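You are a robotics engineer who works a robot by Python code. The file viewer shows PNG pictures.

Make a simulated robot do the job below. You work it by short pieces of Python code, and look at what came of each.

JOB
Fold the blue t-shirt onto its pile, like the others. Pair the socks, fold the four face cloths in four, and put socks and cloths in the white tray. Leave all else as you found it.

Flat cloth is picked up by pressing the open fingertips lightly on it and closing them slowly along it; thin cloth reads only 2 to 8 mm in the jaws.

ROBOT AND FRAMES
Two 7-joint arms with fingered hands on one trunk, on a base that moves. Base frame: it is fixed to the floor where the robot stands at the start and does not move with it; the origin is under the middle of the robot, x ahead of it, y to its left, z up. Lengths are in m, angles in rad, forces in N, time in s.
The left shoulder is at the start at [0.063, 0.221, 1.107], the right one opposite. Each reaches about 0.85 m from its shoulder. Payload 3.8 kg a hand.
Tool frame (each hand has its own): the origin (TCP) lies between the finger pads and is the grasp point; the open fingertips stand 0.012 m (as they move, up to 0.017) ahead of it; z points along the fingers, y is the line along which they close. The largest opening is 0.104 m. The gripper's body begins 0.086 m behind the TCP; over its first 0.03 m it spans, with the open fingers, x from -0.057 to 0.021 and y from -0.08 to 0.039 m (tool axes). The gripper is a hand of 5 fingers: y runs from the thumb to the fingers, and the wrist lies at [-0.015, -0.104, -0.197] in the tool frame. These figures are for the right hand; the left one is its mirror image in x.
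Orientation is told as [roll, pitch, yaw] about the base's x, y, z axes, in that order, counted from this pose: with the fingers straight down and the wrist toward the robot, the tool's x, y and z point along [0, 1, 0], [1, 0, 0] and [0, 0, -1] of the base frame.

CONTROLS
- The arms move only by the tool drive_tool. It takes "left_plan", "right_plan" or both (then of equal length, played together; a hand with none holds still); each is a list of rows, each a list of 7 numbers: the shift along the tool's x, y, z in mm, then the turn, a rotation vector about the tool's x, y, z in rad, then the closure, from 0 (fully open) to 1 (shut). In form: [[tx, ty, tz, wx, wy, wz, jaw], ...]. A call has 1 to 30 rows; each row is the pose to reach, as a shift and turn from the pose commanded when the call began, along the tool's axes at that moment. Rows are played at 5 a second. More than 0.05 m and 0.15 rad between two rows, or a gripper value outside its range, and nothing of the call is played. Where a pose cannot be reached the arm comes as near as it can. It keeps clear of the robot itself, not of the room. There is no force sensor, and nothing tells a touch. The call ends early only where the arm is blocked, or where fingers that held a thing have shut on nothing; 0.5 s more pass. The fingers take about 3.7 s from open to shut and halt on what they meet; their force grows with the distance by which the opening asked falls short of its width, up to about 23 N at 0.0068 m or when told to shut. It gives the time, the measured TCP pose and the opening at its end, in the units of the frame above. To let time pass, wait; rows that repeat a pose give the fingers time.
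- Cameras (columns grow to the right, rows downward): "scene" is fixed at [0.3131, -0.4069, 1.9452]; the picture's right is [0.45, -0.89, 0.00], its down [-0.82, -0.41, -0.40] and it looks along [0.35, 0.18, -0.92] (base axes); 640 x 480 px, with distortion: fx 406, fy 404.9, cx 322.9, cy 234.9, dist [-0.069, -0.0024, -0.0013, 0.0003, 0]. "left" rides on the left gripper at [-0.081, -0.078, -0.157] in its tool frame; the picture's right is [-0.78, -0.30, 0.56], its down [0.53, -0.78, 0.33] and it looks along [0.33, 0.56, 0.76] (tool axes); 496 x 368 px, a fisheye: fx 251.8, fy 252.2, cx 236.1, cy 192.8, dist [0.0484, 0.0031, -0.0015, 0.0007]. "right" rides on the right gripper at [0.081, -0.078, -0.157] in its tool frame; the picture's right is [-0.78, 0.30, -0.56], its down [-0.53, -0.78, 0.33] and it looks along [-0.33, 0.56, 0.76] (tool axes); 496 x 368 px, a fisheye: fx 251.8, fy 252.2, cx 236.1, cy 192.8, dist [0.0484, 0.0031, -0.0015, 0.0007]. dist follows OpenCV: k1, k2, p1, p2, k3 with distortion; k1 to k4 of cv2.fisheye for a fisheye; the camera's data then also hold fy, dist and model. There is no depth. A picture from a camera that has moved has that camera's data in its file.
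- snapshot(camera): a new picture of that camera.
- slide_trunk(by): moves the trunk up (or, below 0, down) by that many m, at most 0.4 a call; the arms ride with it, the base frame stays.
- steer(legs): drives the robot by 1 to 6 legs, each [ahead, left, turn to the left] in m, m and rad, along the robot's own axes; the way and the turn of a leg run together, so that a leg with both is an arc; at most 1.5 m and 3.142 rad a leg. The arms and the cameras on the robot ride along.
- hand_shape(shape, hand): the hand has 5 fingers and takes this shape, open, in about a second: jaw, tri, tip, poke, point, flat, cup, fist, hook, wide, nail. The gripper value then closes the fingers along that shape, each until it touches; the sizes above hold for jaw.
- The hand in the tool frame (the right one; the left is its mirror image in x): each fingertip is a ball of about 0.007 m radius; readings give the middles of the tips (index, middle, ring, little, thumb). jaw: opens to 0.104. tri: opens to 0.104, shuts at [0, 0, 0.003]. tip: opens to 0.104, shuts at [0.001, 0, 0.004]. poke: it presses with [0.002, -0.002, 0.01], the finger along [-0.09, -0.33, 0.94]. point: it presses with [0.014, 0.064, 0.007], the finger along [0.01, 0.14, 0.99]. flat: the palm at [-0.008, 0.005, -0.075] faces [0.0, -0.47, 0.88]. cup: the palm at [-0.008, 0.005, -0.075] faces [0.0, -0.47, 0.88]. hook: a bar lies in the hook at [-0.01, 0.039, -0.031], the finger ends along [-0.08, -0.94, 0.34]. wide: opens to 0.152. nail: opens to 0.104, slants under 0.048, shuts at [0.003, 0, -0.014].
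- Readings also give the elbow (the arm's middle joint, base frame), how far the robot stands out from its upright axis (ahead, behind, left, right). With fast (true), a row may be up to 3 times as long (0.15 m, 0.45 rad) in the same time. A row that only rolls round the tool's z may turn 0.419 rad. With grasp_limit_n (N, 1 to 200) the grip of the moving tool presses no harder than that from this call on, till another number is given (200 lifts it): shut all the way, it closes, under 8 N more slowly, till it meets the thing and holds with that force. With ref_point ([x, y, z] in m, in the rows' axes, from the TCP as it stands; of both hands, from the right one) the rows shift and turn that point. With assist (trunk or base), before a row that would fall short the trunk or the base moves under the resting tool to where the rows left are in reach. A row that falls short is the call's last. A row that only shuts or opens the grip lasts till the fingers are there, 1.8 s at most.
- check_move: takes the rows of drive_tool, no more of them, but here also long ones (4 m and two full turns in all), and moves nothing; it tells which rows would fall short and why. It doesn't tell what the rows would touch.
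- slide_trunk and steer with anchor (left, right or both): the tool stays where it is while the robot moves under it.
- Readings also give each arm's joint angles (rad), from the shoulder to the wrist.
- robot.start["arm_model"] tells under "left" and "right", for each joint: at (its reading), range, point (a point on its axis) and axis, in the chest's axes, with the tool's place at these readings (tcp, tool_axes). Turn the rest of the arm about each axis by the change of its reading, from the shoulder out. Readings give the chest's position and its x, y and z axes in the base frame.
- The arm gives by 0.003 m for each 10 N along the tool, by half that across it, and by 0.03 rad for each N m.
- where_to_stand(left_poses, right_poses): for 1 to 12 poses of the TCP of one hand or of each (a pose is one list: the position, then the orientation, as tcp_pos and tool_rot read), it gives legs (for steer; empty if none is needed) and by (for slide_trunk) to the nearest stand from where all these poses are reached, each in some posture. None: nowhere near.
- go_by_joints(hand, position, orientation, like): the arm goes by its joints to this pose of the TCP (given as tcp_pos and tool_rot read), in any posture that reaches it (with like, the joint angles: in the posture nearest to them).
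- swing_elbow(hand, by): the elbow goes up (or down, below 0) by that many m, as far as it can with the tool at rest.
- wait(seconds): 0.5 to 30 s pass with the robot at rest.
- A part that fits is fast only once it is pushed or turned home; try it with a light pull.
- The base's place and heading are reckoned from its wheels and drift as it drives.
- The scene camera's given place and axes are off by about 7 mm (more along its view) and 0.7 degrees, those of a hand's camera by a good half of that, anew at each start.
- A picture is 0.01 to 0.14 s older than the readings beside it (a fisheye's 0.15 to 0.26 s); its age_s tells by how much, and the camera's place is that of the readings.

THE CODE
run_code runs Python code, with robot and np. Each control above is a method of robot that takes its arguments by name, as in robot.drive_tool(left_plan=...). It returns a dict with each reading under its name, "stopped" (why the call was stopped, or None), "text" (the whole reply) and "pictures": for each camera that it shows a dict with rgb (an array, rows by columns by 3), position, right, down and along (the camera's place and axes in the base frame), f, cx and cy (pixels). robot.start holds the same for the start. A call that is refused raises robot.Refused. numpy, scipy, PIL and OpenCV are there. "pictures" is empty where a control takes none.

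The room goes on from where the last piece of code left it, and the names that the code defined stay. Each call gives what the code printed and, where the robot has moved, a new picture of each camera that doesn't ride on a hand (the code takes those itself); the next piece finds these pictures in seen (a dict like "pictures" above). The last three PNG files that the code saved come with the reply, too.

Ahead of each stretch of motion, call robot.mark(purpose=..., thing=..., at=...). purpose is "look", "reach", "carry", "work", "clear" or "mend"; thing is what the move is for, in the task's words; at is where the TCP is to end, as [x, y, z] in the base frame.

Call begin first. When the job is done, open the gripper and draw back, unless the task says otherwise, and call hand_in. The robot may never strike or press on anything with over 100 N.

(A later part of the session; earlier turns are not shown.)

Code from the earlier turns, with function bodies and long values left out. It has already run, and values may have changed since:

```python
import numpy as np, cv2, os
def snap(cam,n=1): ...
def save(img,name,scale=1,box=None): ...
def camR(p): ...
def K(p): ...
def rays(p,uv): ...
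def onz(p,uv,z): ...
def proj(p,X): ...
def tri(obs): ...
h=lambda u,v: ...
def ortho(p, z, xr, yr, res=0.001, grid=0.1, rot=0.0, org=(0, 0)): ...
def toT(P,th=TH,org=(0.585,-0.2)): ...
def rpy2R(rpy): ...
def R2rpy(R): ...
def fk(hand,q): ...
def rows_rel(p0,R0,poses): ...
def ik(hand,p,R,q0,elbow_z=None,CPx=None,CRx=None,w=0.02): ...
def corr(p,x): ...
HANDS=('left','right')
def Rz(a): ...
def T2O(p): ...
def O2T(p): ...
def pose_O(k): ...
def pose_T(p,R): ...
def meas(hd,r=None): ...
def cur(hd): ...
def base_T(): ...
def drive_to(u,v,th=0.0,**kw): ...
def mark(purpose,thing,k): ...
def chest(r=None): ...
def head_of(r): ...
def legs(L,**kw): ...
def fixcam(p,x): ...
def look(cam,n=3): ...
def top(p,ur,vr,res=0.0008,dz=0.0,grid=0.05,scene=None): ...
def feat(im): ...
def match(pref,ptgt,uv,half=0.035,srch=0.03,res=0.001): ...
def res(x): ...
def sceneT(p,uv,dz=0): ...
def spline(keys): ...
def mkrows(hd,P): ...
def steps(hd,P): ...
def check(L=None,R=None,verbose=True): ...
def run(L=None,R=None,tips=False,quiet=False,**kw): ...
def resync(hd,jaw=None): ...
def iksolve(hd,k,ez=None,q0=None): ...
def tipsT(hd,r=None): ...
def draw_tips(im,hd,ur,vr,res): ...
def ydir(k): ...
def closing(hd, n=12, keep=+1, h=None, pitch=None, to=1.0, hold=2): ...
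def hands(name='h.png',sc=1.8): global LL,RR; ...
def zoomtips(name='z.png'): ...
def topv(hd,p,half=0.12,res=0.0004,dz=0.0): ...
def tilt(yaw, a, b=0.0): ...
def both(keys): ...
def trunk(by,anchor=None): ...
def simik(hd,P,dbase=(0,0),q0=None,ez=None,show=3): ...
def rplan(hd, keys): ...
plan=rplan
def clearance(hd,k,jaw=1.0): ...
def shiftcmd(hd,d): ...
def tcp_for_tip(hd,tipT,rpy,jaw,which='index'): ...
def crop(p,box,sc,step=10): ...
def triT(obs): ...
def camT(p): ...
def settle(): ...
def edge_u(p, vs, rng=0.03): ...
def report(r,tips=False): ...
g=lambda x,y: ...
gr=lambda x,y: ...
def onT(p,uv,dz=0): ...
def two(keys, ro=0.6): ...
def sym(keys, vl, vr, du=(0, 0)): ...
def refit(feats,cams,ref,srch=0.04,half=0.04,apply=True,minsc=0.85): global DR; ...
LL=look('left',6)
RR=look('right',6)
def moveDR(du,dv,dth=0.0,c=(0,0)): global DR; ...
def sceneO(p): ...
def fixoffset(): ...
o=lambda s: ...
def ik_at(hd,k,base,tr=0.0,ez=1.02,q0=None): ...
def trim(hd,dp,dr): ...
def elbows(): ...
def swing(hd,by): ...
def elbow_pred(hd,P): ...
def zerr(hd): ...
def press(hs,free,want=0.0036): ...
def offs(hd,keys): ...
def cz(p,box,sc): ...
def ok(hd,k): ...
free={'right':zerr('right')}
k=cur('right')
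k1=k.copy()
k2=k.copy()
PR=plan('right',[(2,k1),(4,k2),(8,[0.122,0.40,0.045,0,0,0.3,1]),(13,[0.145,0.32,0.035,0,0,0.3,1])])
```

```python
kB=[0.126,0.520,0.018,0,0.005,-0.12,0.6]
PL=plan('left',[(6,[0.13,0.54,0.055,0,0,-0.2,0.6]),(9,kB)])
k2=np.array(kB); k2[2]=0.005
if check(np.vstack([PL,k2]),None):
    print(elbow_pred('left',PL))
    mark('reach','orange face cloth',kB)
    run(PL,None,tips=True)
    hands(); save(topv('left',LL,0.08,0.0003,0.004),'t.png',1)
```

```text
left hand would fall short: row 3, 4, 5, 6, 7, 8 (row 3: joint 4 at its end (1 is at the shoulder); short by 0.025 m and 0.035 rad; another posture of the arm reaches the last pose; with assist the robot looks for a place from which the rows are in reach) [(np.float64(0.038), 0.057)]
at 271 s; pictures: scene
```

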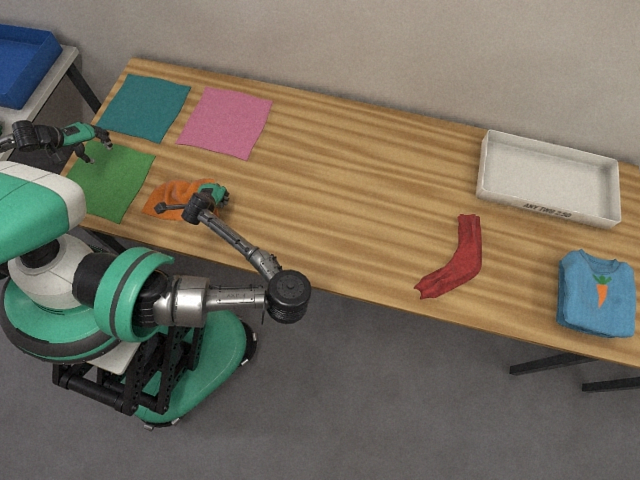

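```python
for yaw in (-0.12,-0.2,-0.3):
    kB=[0.126,0.520,0.018,0,0.005,yaw,0.6]
    PL=plan('left',[(4,[0.19,0.58,0.08,0,0,-0.35,0.6]),(7,[0.14,0.53,0.045,0,0.005,yaw-0.05,0.6]),(10,kB)])
    k2=np.array(kB); k2[2]=0.005
    good=check(np.vstack([PL,k2]),None)
    if good: break
if good:
    print(yaw,elbow_pred('left',PL))
    mark('reach','orange face cloth',kB)
    run(PL,None,tips=True)
    hands(); save(topv('left',LL,0.08,0.0003,0.004),'t.png',1)
```

```text
every row is in reach [(np.float64(0.036), 0.072)]
-0.12 (array([0.03, 0.87, 0.18]), array([0.03, 0.87, 0.18]))
t 273.3 stopped None base [-0.25   0.484 -0.057]
  left meas [ 0.128  0.52   0.016  0.002  0.004 -0.123] err mm [ 1.6  0.2 -1.6] rot [ 0.002 -0.001 -0.003] w 0.0414 elbow z 0.98 q [ 1.18  0.78 -1.41  2.45  0.47 -1.66  1.45]
    tips [[-0.0054, 0.0283, 0.0039], [0.011, 0.0283, 0.0044], [0.0281, 0.0269, 0.0011], [0.042, 0.0305, -0.0118], [0.0001, -0.0295, 0.0035]]
  right meas [ 0.145  0.32   0.035 -0.002  0.     0.301] err mm [-0.  -0.4  0.1] rot [-0.002 -0.001  0.001] w 0.0091 elbow z 1.06 q [ 1.26  1.26 -1.34  2.48  0.76 -1.14  0.98]
    tips [[0.0069, 0.0123, 0.005], [-0.0105, 0.0104, 0.004], [-0.0283, 0.0069, -0.0002], [-0.042, 0.0084, -0.0126], [0.0018, -0.007, 0.0007]]
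at 273 s; pictures: scene, h.png, t.png
```

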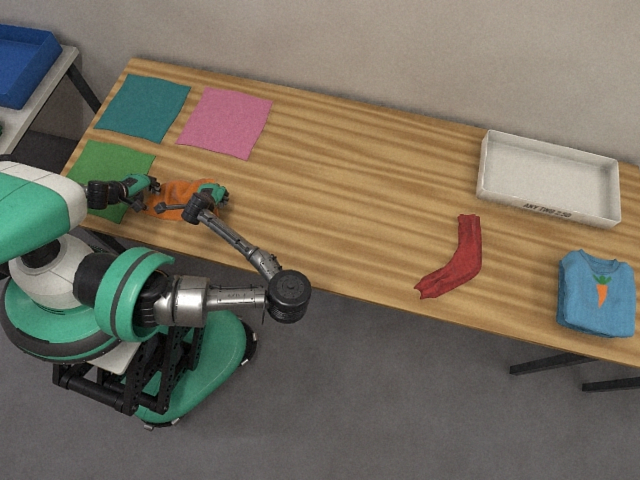

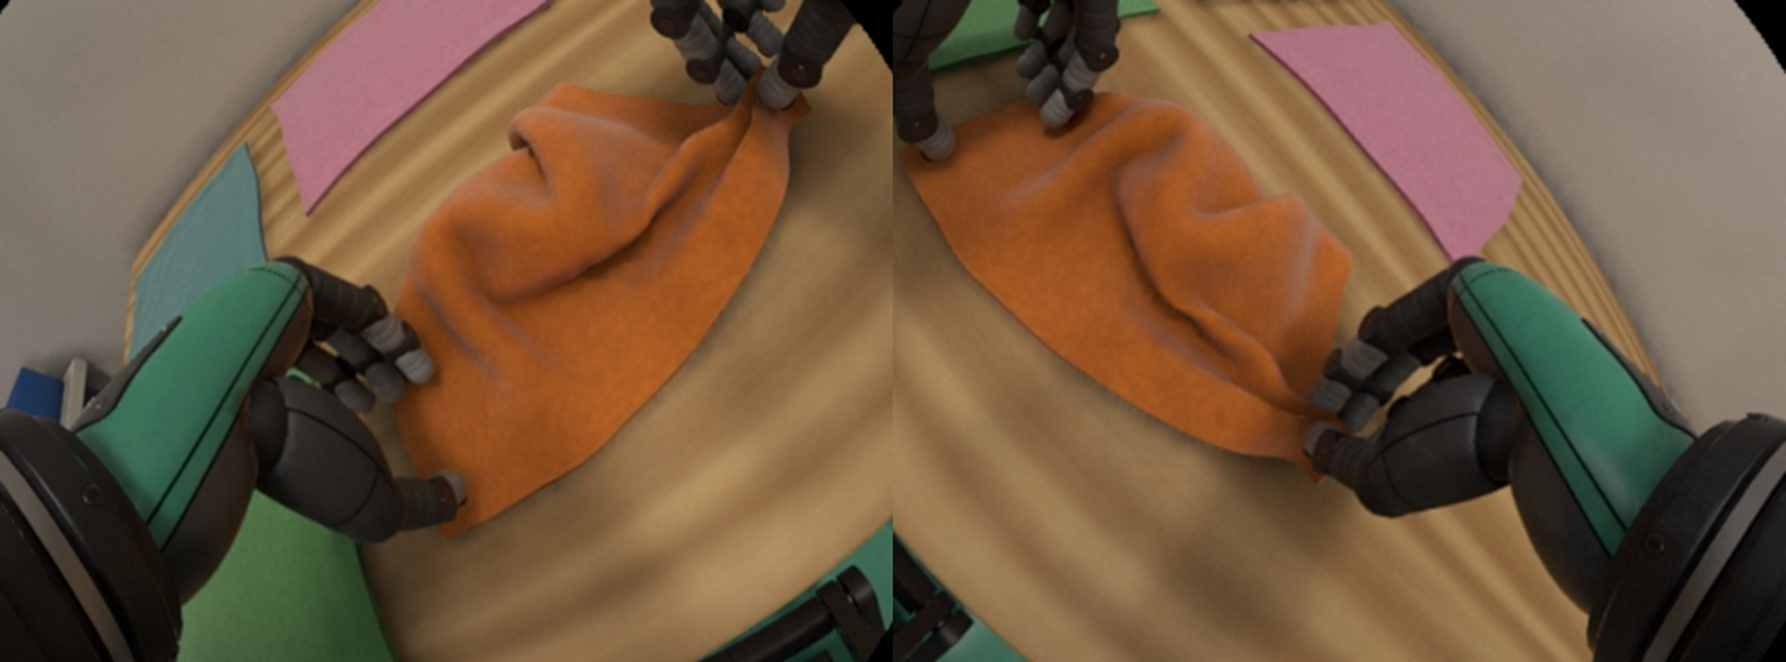

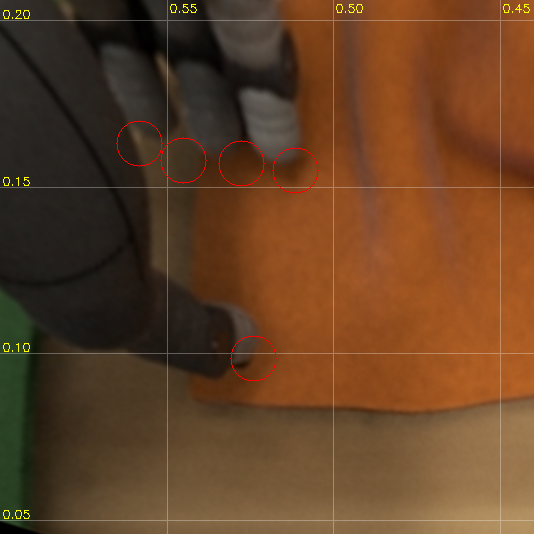

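```python
free={'left':zerr('left')}
k=cur('left'); k[:3]=[0.124,0.521,0.0085]
run(plan('left',[(3,k)]),None,quiet=True)
print(meas('left'),zerr('left'))
press(['left'],free,0.003)
run(closing('left',12,0.5,hold=3),None,tips=True,grasp_limit_n=12)
hands()
```

```text
[ 0.126  0.521  0.009  0.     0.    -0.123] 0.00050056107103158
pressed {'left': (np.float64(0.009), np.float64(0.0021))}
t 278.4 stopped None base [-0.25   0.484 -0.057]
  left meas [ 0.136  0.521  0.008  0.002  0.002 -0.125] err mm [ 1.2  0.9 -0.1] rot [ 0.002 -0.003 -0.005] w 0.0117 elbow z 0.98 q [ 1.17  0.78 -1.41  2.42  0.45 -1.63  1.44]
    tips [[-0.0059, 0.0119, 0.0041], [0.0111, 0.0149, 0.0038], [0.0277, 0.0091, 0.0005], [0.0436, 0.0108, -0.0113], [-0.0022, -0.0055, 0.0012]]
  right meas [ 0.145  0.32   0.035 -0.002  0.     0.301] err mm [-0.2 -0.5  0.3] rot [-0.002 -0.001  0.001] w 0.0091 elbow z 1.06 q [ 1.26  1.26 -1.34  2.48  0.76 -1.14  0.98]
    tips [[0.0069, 0.0123, 0.005], [-0.0105, 0.0104, 0.004], [-0.0283, 0.0069, -0.0002], [-0.042, 0.0084, -0.0126], [0.0018, -0.007, 0.0007]]
at 278 s; pictures: scene, h.png
```

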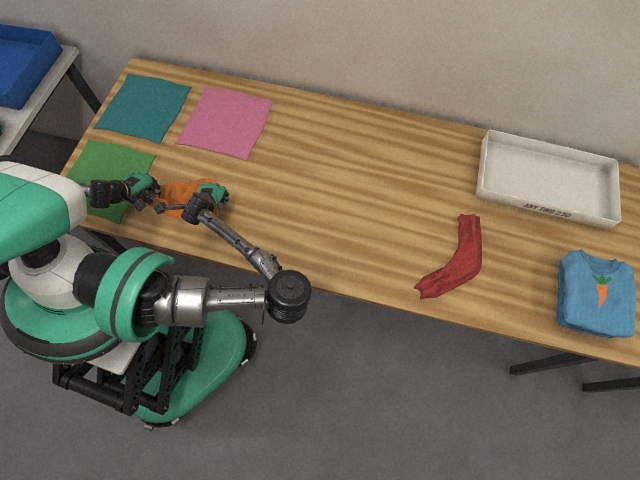

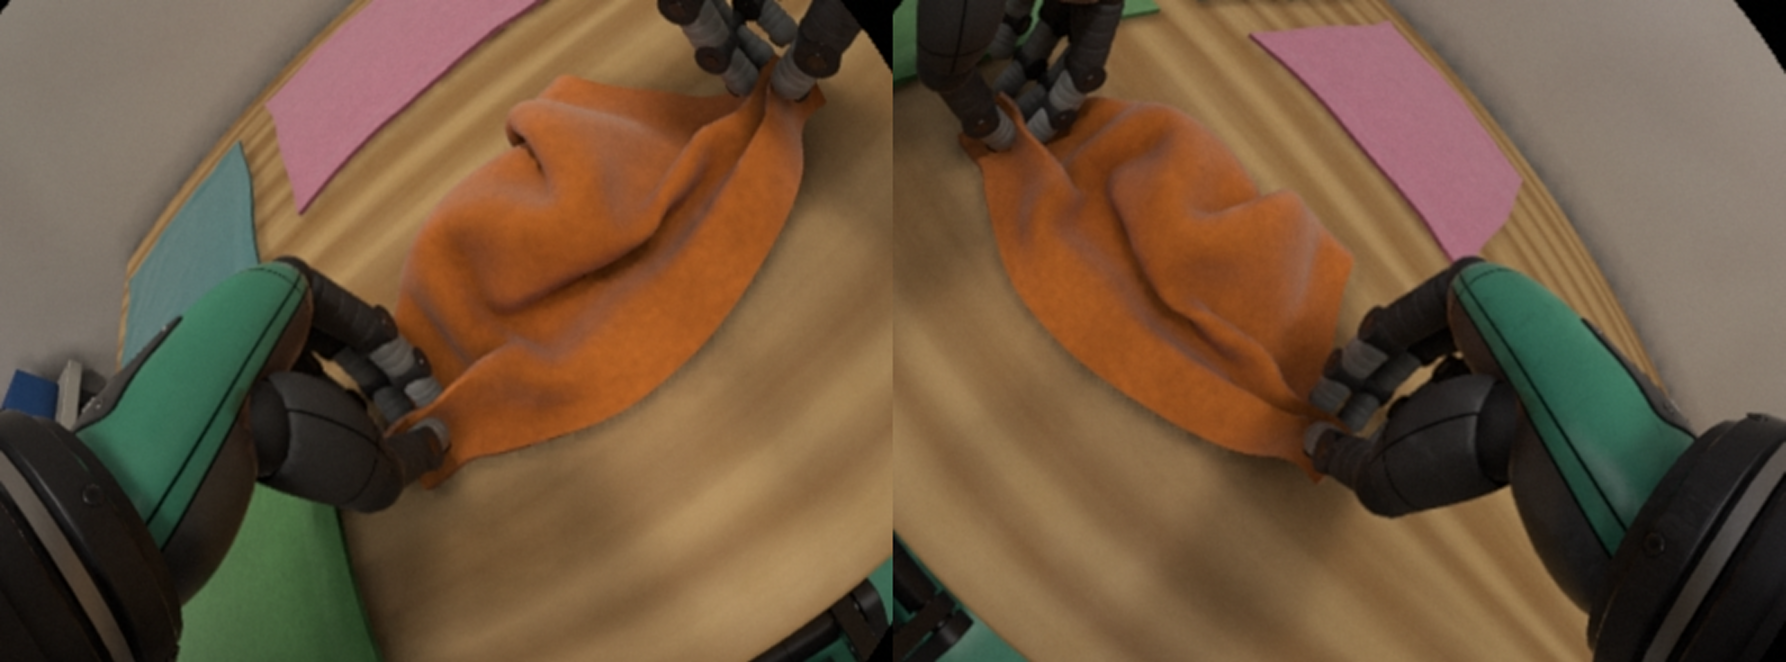

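```python
vl,vr=0.528,0.315
def two(keys,vl,vr,yl=0.0,yr=0.0,dul=0.0,dur=0.0):
    # row,u,h,pitch,jaw
    L=[(n,[u+dul,vl,z]+tilt(yl,-p)+[j]) for n,u,z,p,j in keys]; R=[(n,[u+dur,vr,z+0.002]+tilt(yr,-p)+[j]) for n,u,z,p,j in keys]
    return L,R
kl=cur('left'); kl[2]=0.014
L,R=two([(7,0.19,0.075,0,1),(15,0.23,0.25,0,1)],vl,vr,-0.08,0.08)
L[0][1][1]=0.524; R[0][1][1]=0.318; R[0][1][5]=0.2
PL=plan('left',[(2,kl)]+L); PR=plan('right',[(2,cur('right'))]+R)
if check(PL,PR):
    mark('work','orange face cloth',PL[-1])
    run(PL,PR,tips=False); hands()
```

```text
every row is in reach [(np.float64(0.03), 0.012), (np.float64(0.031), 0.026)]
t 282.0 stopped None base [-0.25   0.484 -0.057]
  left meas [ 0.231  0.528  0.249  0.007 -0.001 -0.083] err mm [ 1.2 -0.  -0.7] rot [ 0.007 -0.002 -0.003] w 0.0117 elbow z 1.11 q [ 1.74  0.66 -1.1   2.08  1.13 -1.82  1.2 ]
  right meas [0.231 0.315 0.252 0.004 0.002 0.078] err mm [ 1.1 -0.4  0.3] rot [ 0.004  0.002 -0.002] w 0.0072 elbow z 1.11 q [ 1.73  0.93 -1.07  2.1   1.25 -1.64  0.95]
at 282 s; pictures: scene, h.png
```

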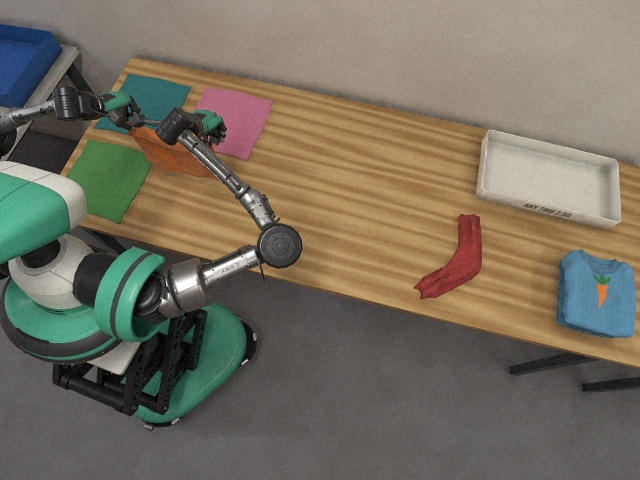

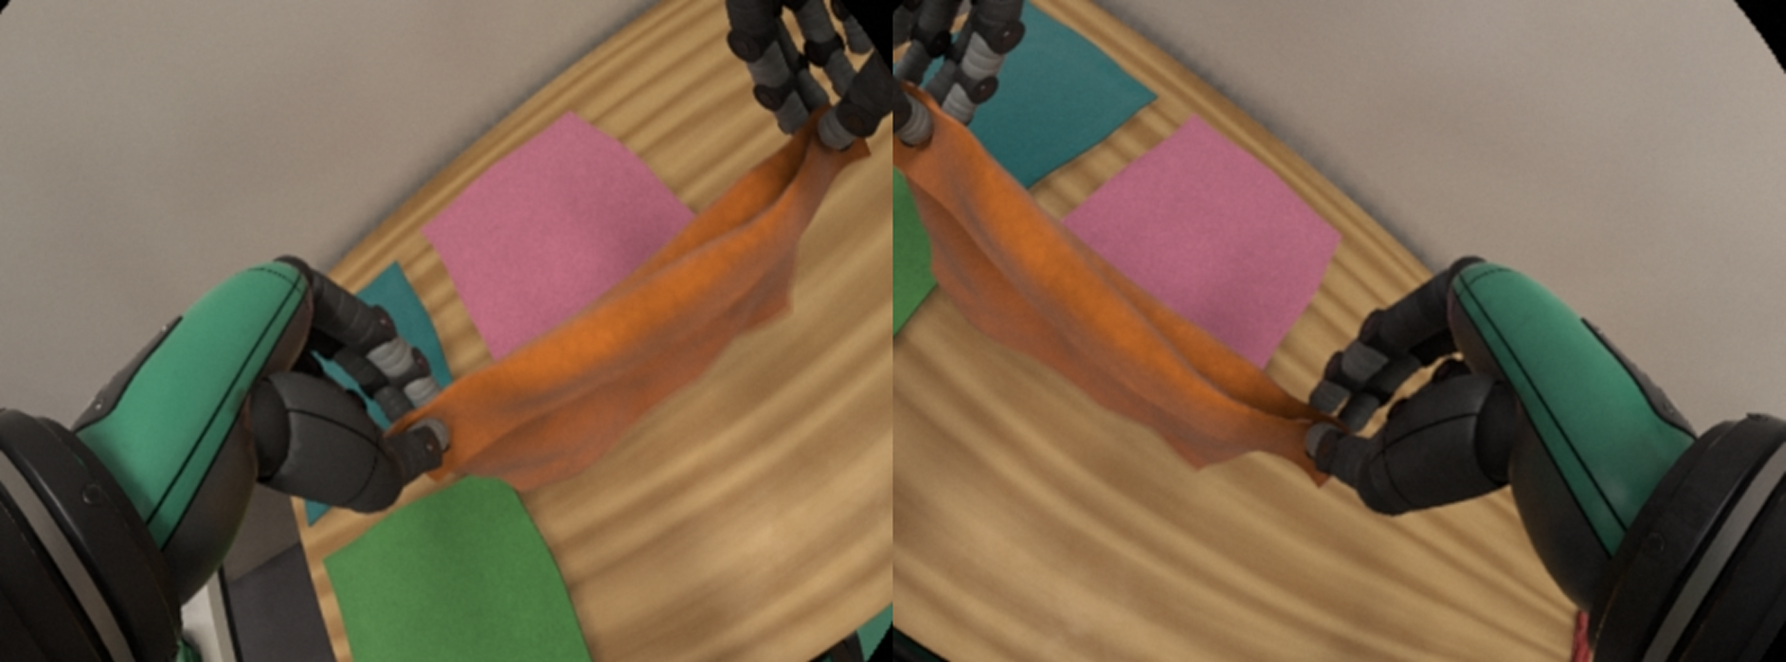

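```python
print(triT([(LL,g(792,311)),(RR,gr(1200,468))]))
print(triT([(LL,g(520,490)),(RR,gr(935,280))]))
SS=look('scene',5); save(cz(SS,(100,90,250,210),6),'z.png',1)
```

```text
(array([0.24, 0.3 , 0.04]), [0.0059, 0.0059])
(array([0.246, 0.577, 0.022]), [0.0019, 0.0019])
at 285 s; pictures: z.png
```

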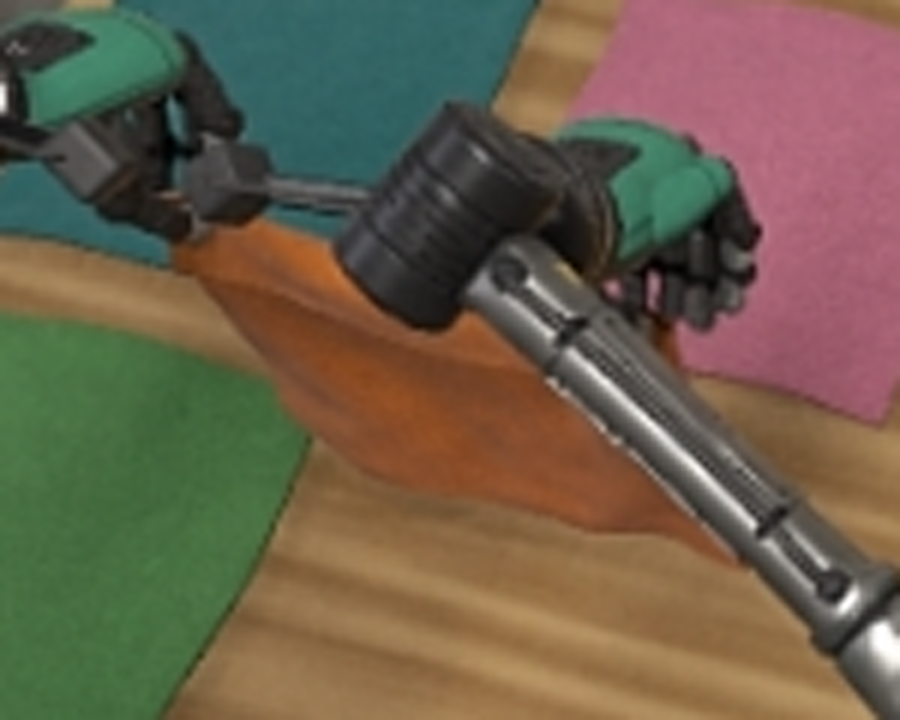

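```python
L,R=two([(5,0.36,0.235,0.0,1),(7,0.345,0.205,0.0,1),(12,0.245,0.12,0.15,1),(17,0.155,0.05,0.3,1)],0.523,0.309,-0.08,0.08)
PL=plan('left',L); PR=plan('right',R)
if check(PL,PR):
    print(elbow_pred('left',PL),elbow_pred('right',PR))
    mark('work','orange face cloth',PL[-1])
    run(PL,PR,tips=False); hands()
```

```text
every row is in reach [(np.float64(0.039), 0.04), (np.float64(0.039), 0.04)]
(array([0.06, 0.87, 0.22]), array([0.06, 0.87, 0.22])) (array([-0.06,  0.01,  0.25]), array([-0.06,  0.01,  0.25]))
t 288.4 stopped None base [-0.25   0.484 -0.057]
  left meas [ 0.157  0.523  0.049 -0.025  0.296 -0.083] err mm [ 1.8  0.2 -1. ] rot [-0.001 -0.003  0.   ] w 0.011 elbow z 1.02 q [ 1.36  0.74 -1.3   2.22  1.   -1.64  1.35]
  right meas [0.155 0.309 0.052 0.023 0.298 0.079] err mm [ 0.5 -0.1  0. ] rot [-0.002 -0.001 -0.005] w 0.0034 elbow z 1.06 q [ 1.38  1.08 -1.28  2.27  1.12 -1.45  1.04]
at 288 s; pictures: scene, h.png
```

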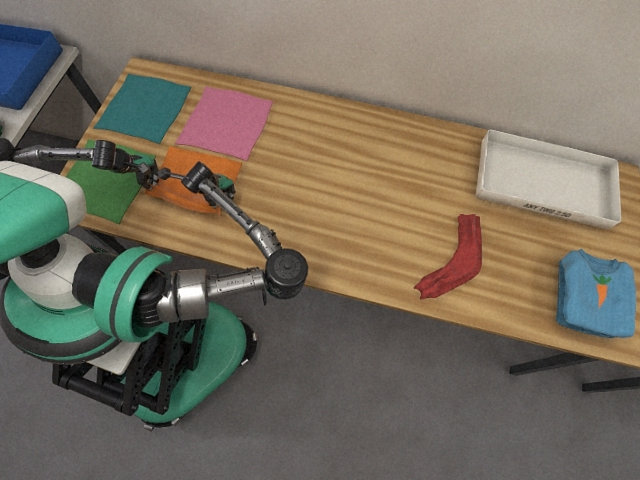

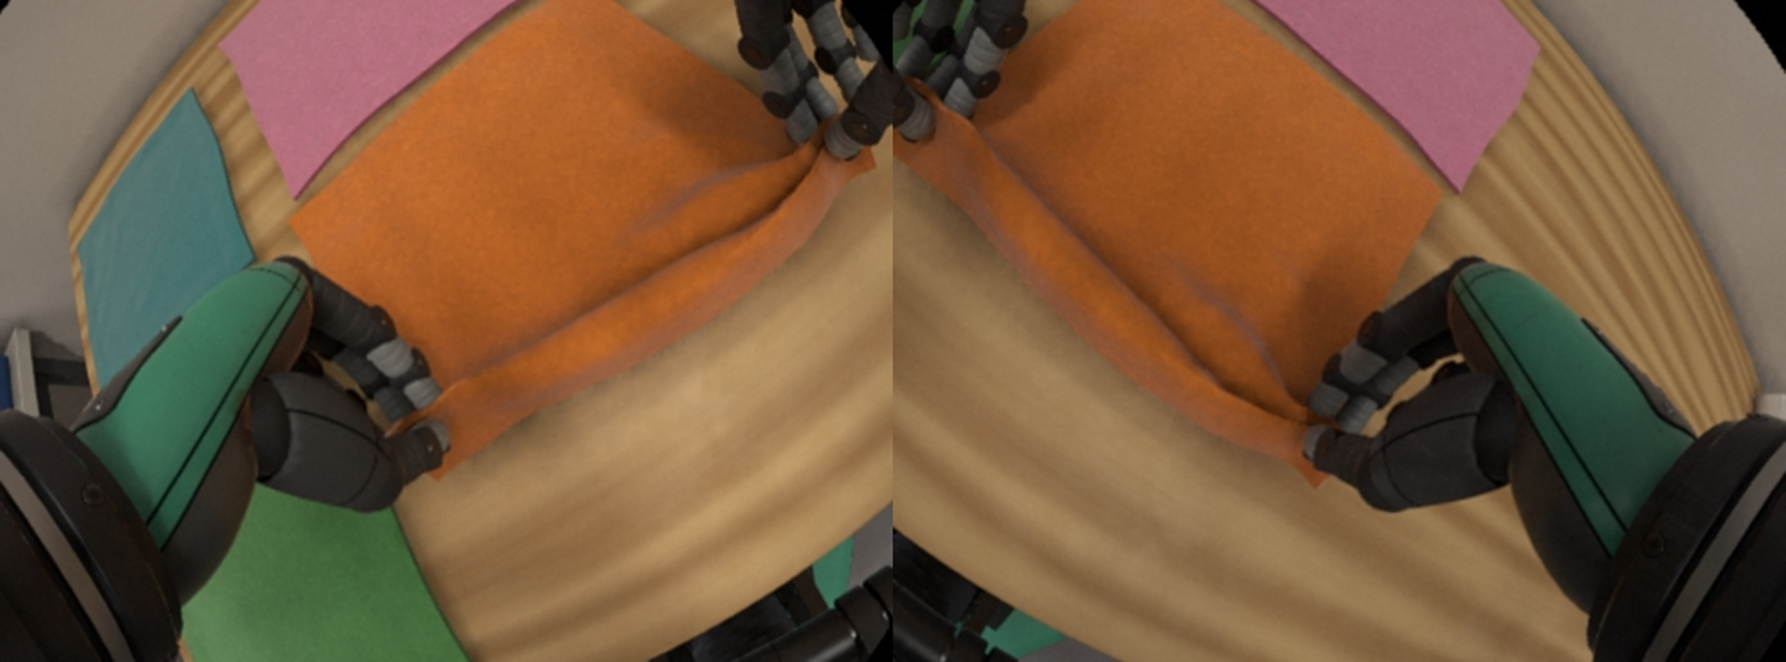

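```python
L=[(3,[0.162,0.524,0.025,0,0.12,-0.1,1]),(6,[0.162,0.524,0.0095,0,-0.03,-0.12,1]),(10,[0.150,0.524,0.0105,0,-0.06,-0.16,0.8]),(15,[0.132,0.524,0.012,0,-0.08,-0.25,0.56]),(18,[0.15,0.526,0.045,0,-0.02,-0.2,0.56])]
R=[(3,[0.162,0.308,0.027,0,0.12,0.12,1]),(6,[0.162,0.308,0.012,0,-0.03,0.2,1]),(10,[0.150,0.309,0.013,0,-0.06,0.32,0.8]),(15,[0.135,0.312,0.0145,0,-0.08,0.48,0.56]),(18,[0.16,0.308,0.047,0,-0.02,0.35,0.56])]
L+= [(22,[0.218,0.527,0.03,0,0.005,-0.04,0.56])]; R+=[(22,[0.218,0.307,0.032,0,0.005,0.04,0.56])]
PL=plan('left',L); PR=plan('right',R)
if check(PL,PR):
    print(elbow_pred('left',PL),elbow_pred('right',PR))
    mark('work','orange face cloth',PL[-1])
    run(PL,PR,tips=False); hands()
    save(np.hstack([top(LL,(0.06,0.4),(0.25,0.59),0.0004,0.003,0.02),top(RR,(0.06,0.4),(0.25,0.59),0.0004,0.003,0.02)]),'t.png',1)
```

```text
every row is in reach [(np.float64(0.023), 0.075), (np.float64(0.02), 0.103)]
(array([0.03, 0.89, 0.2 ]), array([0.05, 0.87, 0.21])) (array([-0.06,  0.01,  0.24]), array([-0.06,  0.01,  0.24]))
t 293.3 stopped None base [-0.25   0.484 -0.057]
  left meas [ 0.219  0.528  0.03   0.002  0.005 -0.037] err mm [ 1.2  0.8 -0.2] rot [ 0.002 -0.     0.003] w 0.0458 elbow z 1.02 q [ 1.35  0.76 -1.41  2.19  0.63 -1.53  1.41]
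  right meas [ 0.219  0.307  0.032 -0.     0.005  0.039] err mm [ 0.5 -0.  -0.5] rot [ 0.    -0.    -0.001] w 0.0427 elbow z 1.04 q [ 1.32  1.07 -1.35  2.24  0.73 -1.27  1.15]
at 293 s; pictures: scene, h.png, t.png
```

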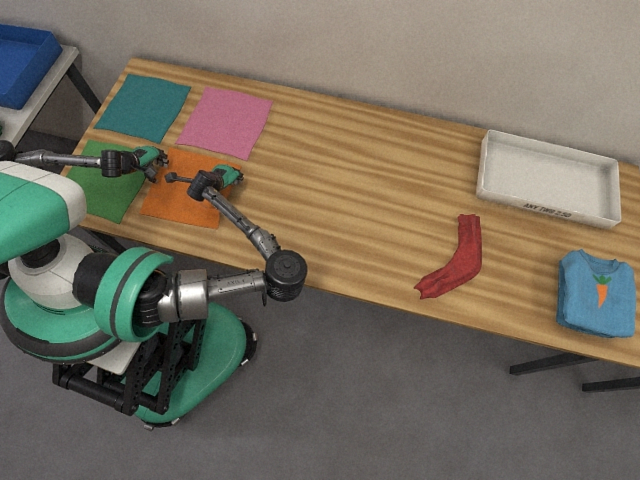

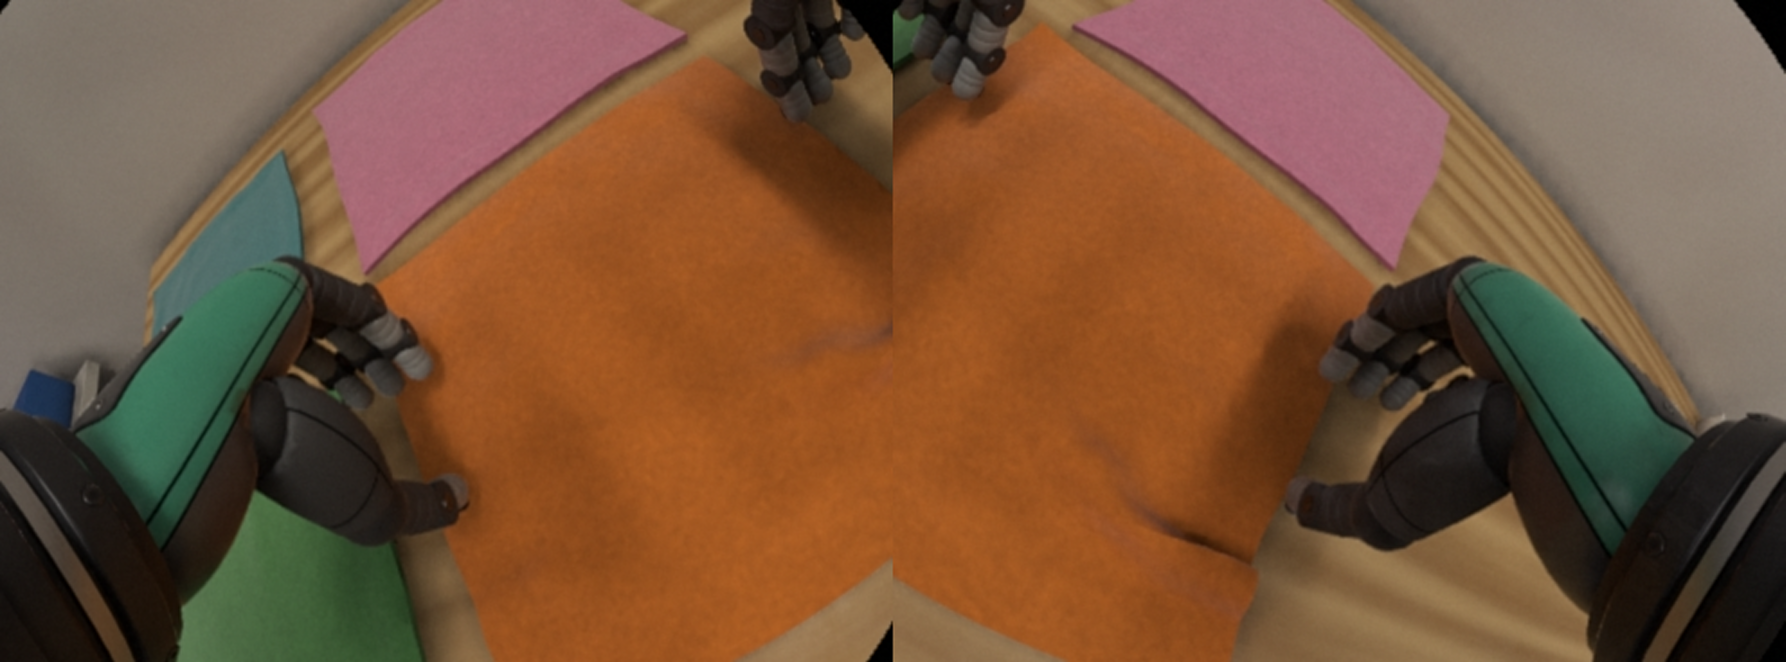

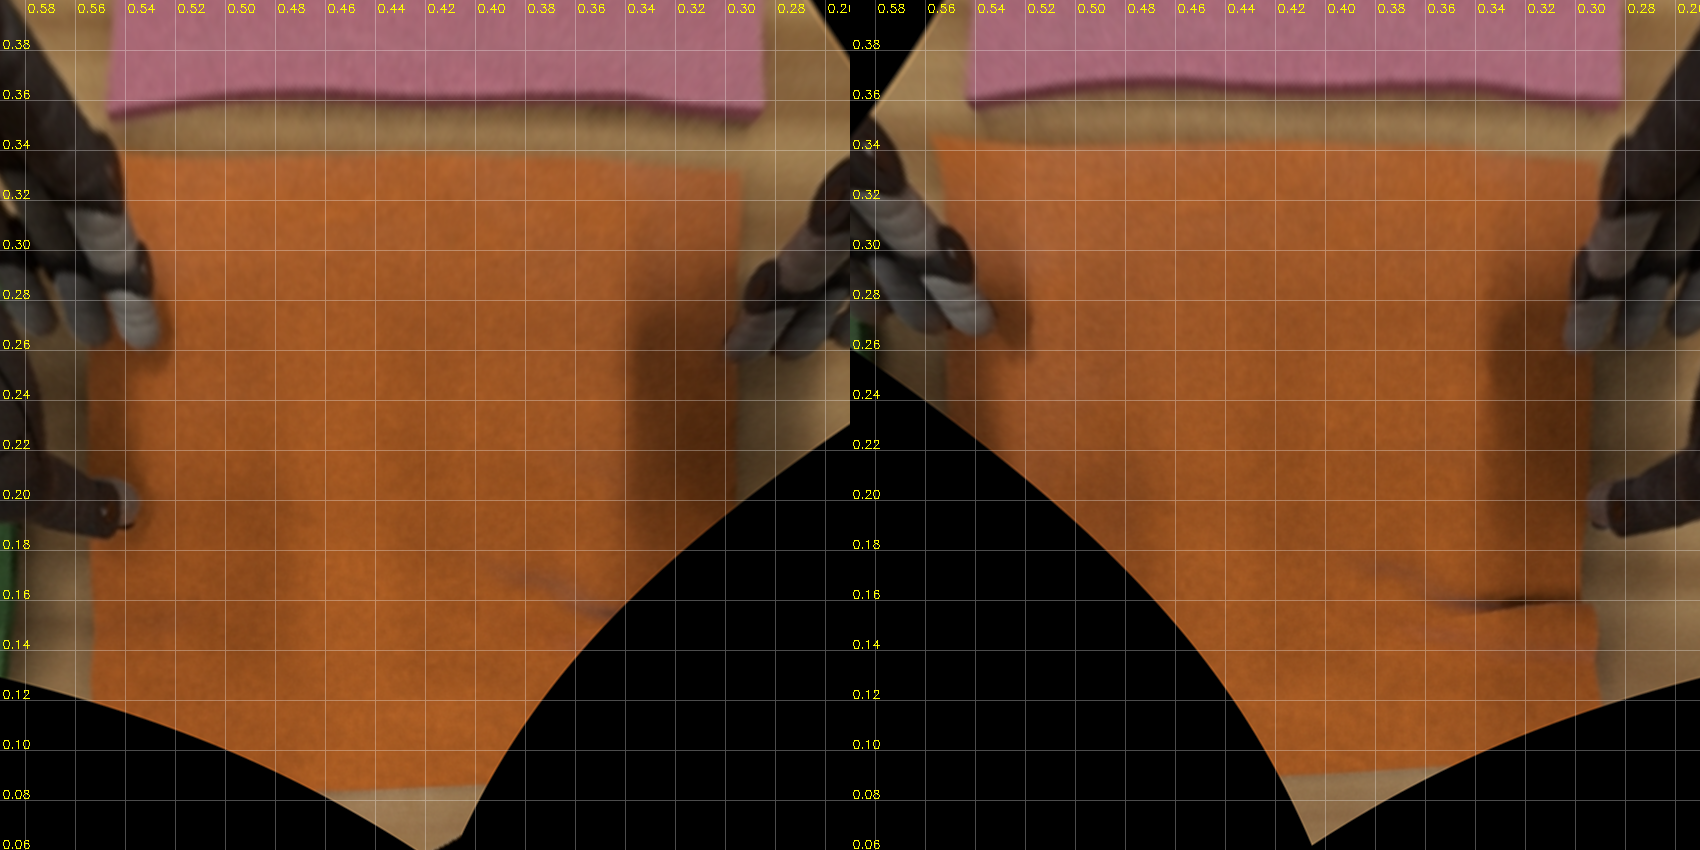

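```python
def pinch2(kl,kr,n=13,lim=12,want=0.003,hl=0.0062,hr=0.0082,rows=4):
    free={h:zerr(h) for h in HANDS}
    a=np.array(kl,float); b=np.array(kr,float); a1=a.copy(); b1=b.copy(); a[2]=hl; b[2]=hr; a1[2]=0.017; b1[2]=0.019
    run(plan('left',[(rows-2,a1),(rows+1,a)]),plan('right',[(rows-2,b1),(rows+1,b)]),quiet=True)
    print({h:(meas(h)[:3].round(4),round(zerr(h)-free[h],4)) for h in HANDS})
    press(list(HANDS),free,want)
    run(closing('left',n,0,hold=2),closing('right',n,0,hold=2),tips=True,grasp_limit_n=lim)
mark('reach','orange face cloth',[0.212,0.532,0.008])
pinch2([0.212,0.531,0,0,0.005,-0.03,0.56],[0.208,0.317,0,0,0.005,0.03,0.56])
hands()
```

```text
{'left': (array([0.213, 0.531, 0.008]), np.float64(0.0022)), 'right': (array([0.208, 0.317, 0.012]), np.float64(0.0044))}
pressed {'left': (np.float64(0.0082), np.float64(0.0022)), 'right': (np.float64(0.0121), np.float64(0.0044))}
t 298.3 stopped None base [-0.25   0.484 -0.057]
  left meas [ 0.214  0.531  0.008  0.     0.    -0.031] err mm [2.2 0.3 1.5] rot [-0.    -0.005 -0.001] w 0.0152 elbow z 1.01 q [ 1.34  0.77 -1.47  2.19  0.57 -1.5   1.44]
    tips [[-0.006, 0.0122, 0.0036], [0.0102, 0.0149, 0.0026], [0.0264, 0.0112, -0.0009], [0.0434, 0.012, -0.0115], [-0.0006, -0.0063, -0.0002]]
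  right meas [ 0.209  0.318  0.011  0.002 -0.002  0.032] err mm [0.9 0.8 3.2] rot [ 0.002 -0.007  0.002] w 0.0131 elbow z 1.03 q [ 1.28  1.05 -1.38  2.26  0.65 -1.27  1.21]
    tips [[0.0063, 0.0129, 0.003], [-0.011, 0.0136, 0.0029], [-0.0273, 0.0097, -0.0002], [-0.0428, 0.0128, -0.012], [0.0014, -0.004, -0.0001]]
at 298 s; pictures: scene, h.png
```

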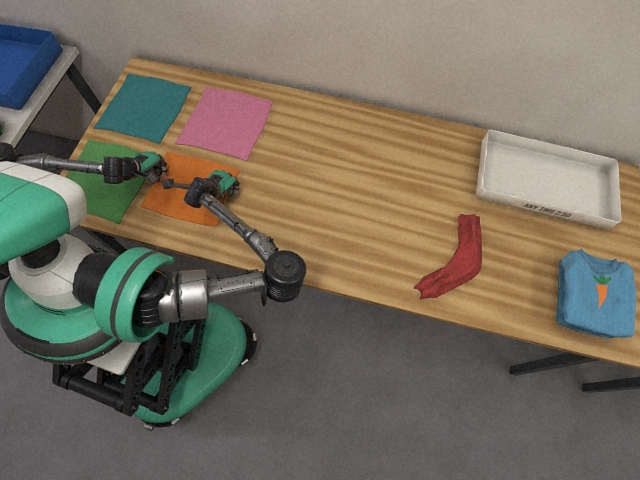

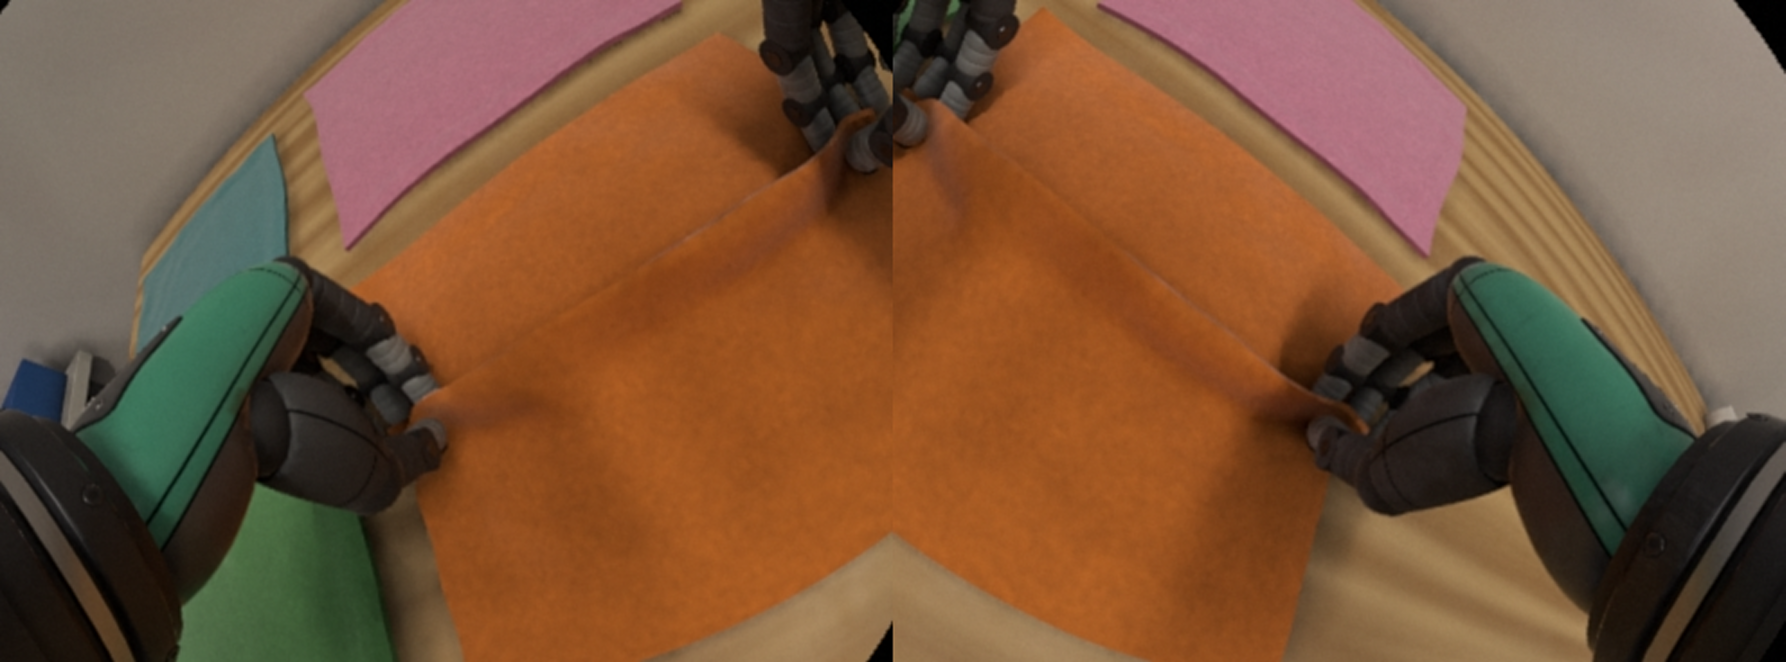

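```python
def lift_half(u1,h1=0.135,n=11):
    kl,kr=cur('left'),cur('right'); out=[]
    for k in (kl,kr):
        a=k.copy(); a[2]+=0.006; b=k.copy(); b[0]+=0.3*(u1-k[0]); b[2]=0.085; c=k.copy(); c[0]=u1; c[2]=h1; c[4]=-0.1
        out.append([(2,a),(n-4,b),(n,c)])
    return plan('left',out[0]),plan('right',out[1])
PL,PR=lift_half(0.32)
if check(PL,PR):
    mark('work','orange face cloth',PL[-1])
    run(PL,PR); hands(); SS=look('scene',3); save(cz(SS,(100,90,280,230),5),'z.png',1)
```

```text
every row is in reach [(np.float64(0.03), 0.036), (np.float64(0.031), 0.036)]
t 301.2 stopped None base [-0.25   0.484 -0.057]
  left meas [ 0.322  0.531  0.134  0.002 -0.101 -0.032] err mm [ 1.7  0.1 -1.1] rot [ 0.002 -0.001 -0.002] w 0.0113 elbow z 1.06 q [ 1.54  0.68 -1.28  1.93  0.76 -1.5   1.19]
  right meas [ 0.32   0.316  0.135 -0.005 -0.101  0.03 ] err mm [ 0.2 -0.8  0.1] rot [-0.005 -0.001 -0.001] w 0.0104 elbow z 1.07 q [ 1.53  0.87 -1.25  1.95  0.87 -1.32  0.98]
at 302 s; pictures: scene, h.png, z.png
```

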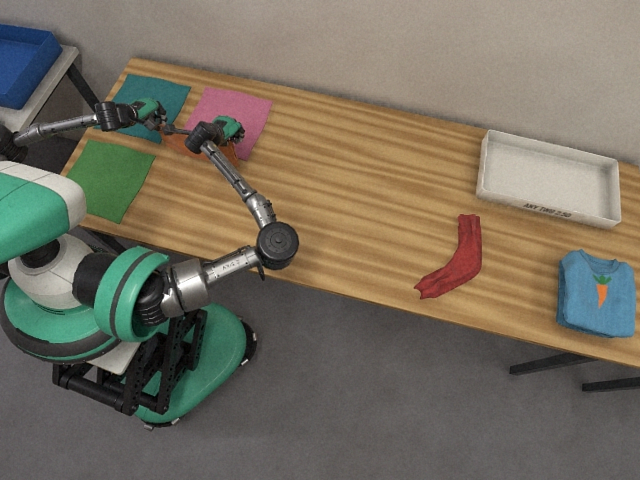

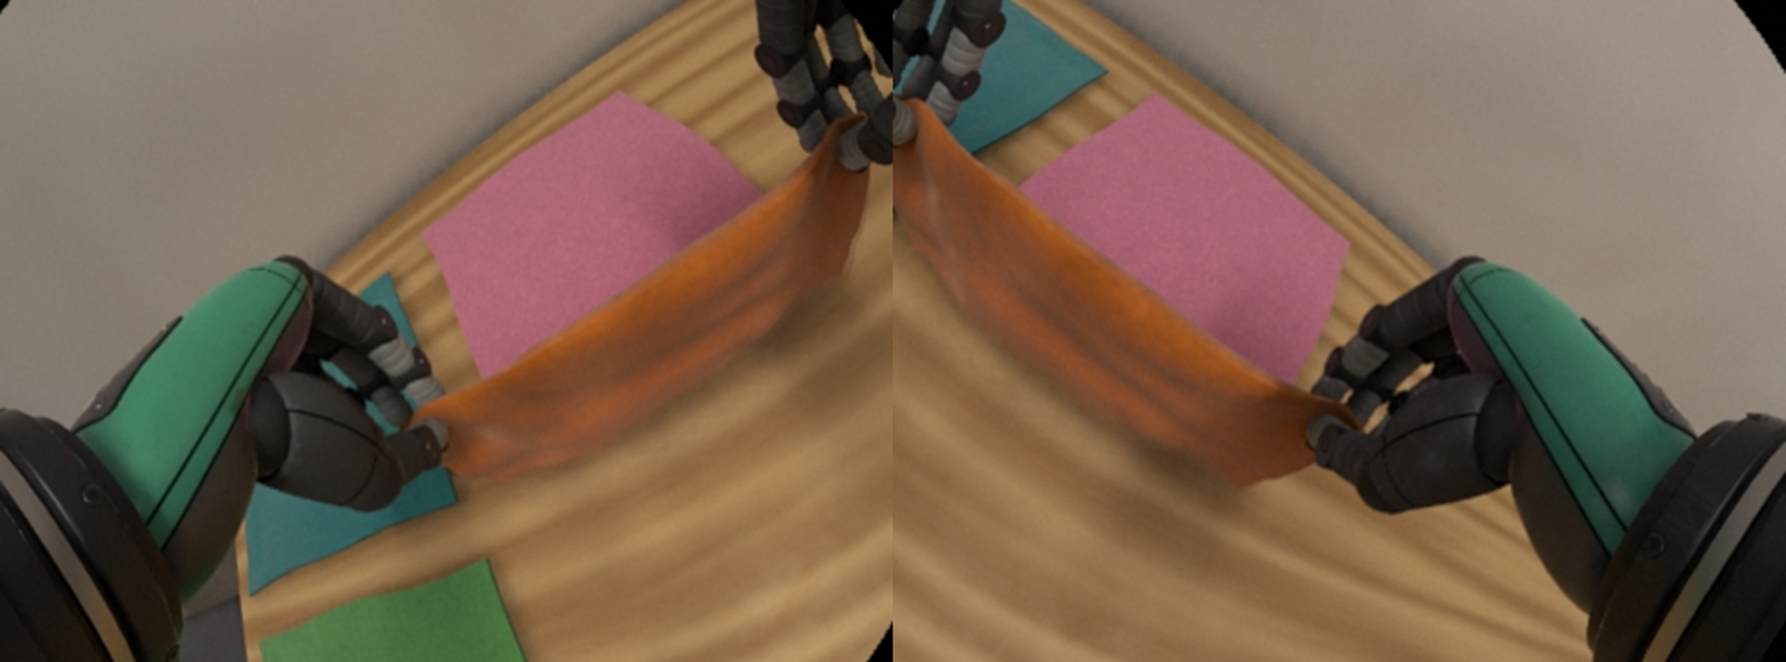

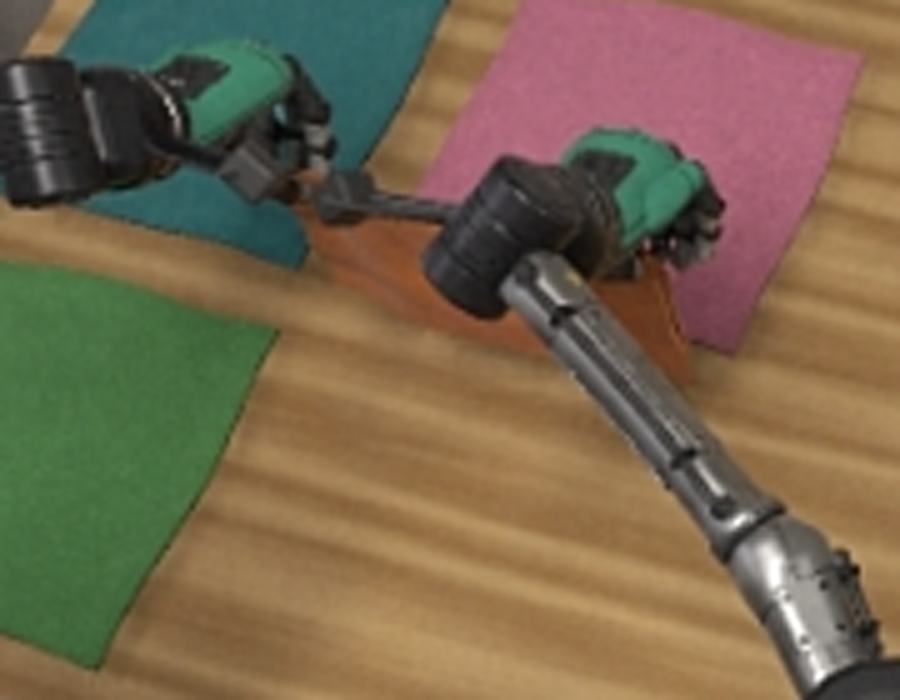

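```python
def lay_half(u0,u1,pit=-0.55,n=11,dv=0.0):
    out=[]
    for hd in ('left','right'):
        k=cur(hd); dz=0.0 if hd=='left' else 0.002; yw=-0.03 if hd=='left' else 0.03
        f=lambda u,z,p,s:[u,k[1]+dv*s,z+dz]+tilt(yw,-p)+[1]
        out.append([(2,f(u0-0.018,0.112,-0.15,0.2)),(n-4,f(u1+0.4*(u0-u1)-0.005,0.05,pit*0.7,0.8)),(n,f(u1,0.0135,pit,1))])
    return plan('left',out[0]),plan('right',out[1])
PL,PR=lay_half(0.32,0.20)
print(clearance('right',PR[-1]).round(3))
if check(PL,PR):
    print(elbow_pred('left',PL),elbow_pred('right',PR))
    mark('work','orange face cloth',PL[-1])
    run(PL,PR); hands()
    save(np.hstack([top(LL,(0.12,0.4),(0.25,0.59),0.0004,0.005,0.02),top(RR,(0.12,0.4),(0.25,0.59),0.0004,0.005,0.02)]),'t.png',1)
```

```text
[0.009 0.001 0.013 0.032 0.06  0.061 0.022 0.035 0.073 0.073 0.082 0.074 0.062]
every row is in reach [(np.float64(0.018), 0.054), (np.float64(0.018), 0.054)]
(array([0.03, 0.87, 0.17]), array([0.03, 0.87, 0.17])) (array([-0.1, -0. ,  0.2]), array([-0.1, -0. ,  0.2]))
t 305.9 stopped None base [-0.25   0.484 -0.057]
  left meas [ 0.202  0.531  0.013  0.017 -0.555 -0.038] err mm [ 1.7  0.2 -0.8] rot [-0.001 -0.005 -0.004] w 0.0111 elbow z 0.98 q [ 1.21  0.78 -1.74  2.34 -0.3  -1.63  1.69]
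  right meas [ 0.2    0.317  0.016 -0.015 -0.55   0.032] err mm [0.5 0.  0.4] rot [ 0.003 -0.    -0.002] w 0.0102 elbow z 1.01 q [ 1.    1.15 -1.52  2.43 -0.35 -1.22  1.61]
at 306 s; pictures: scene, h.png, t.png
```

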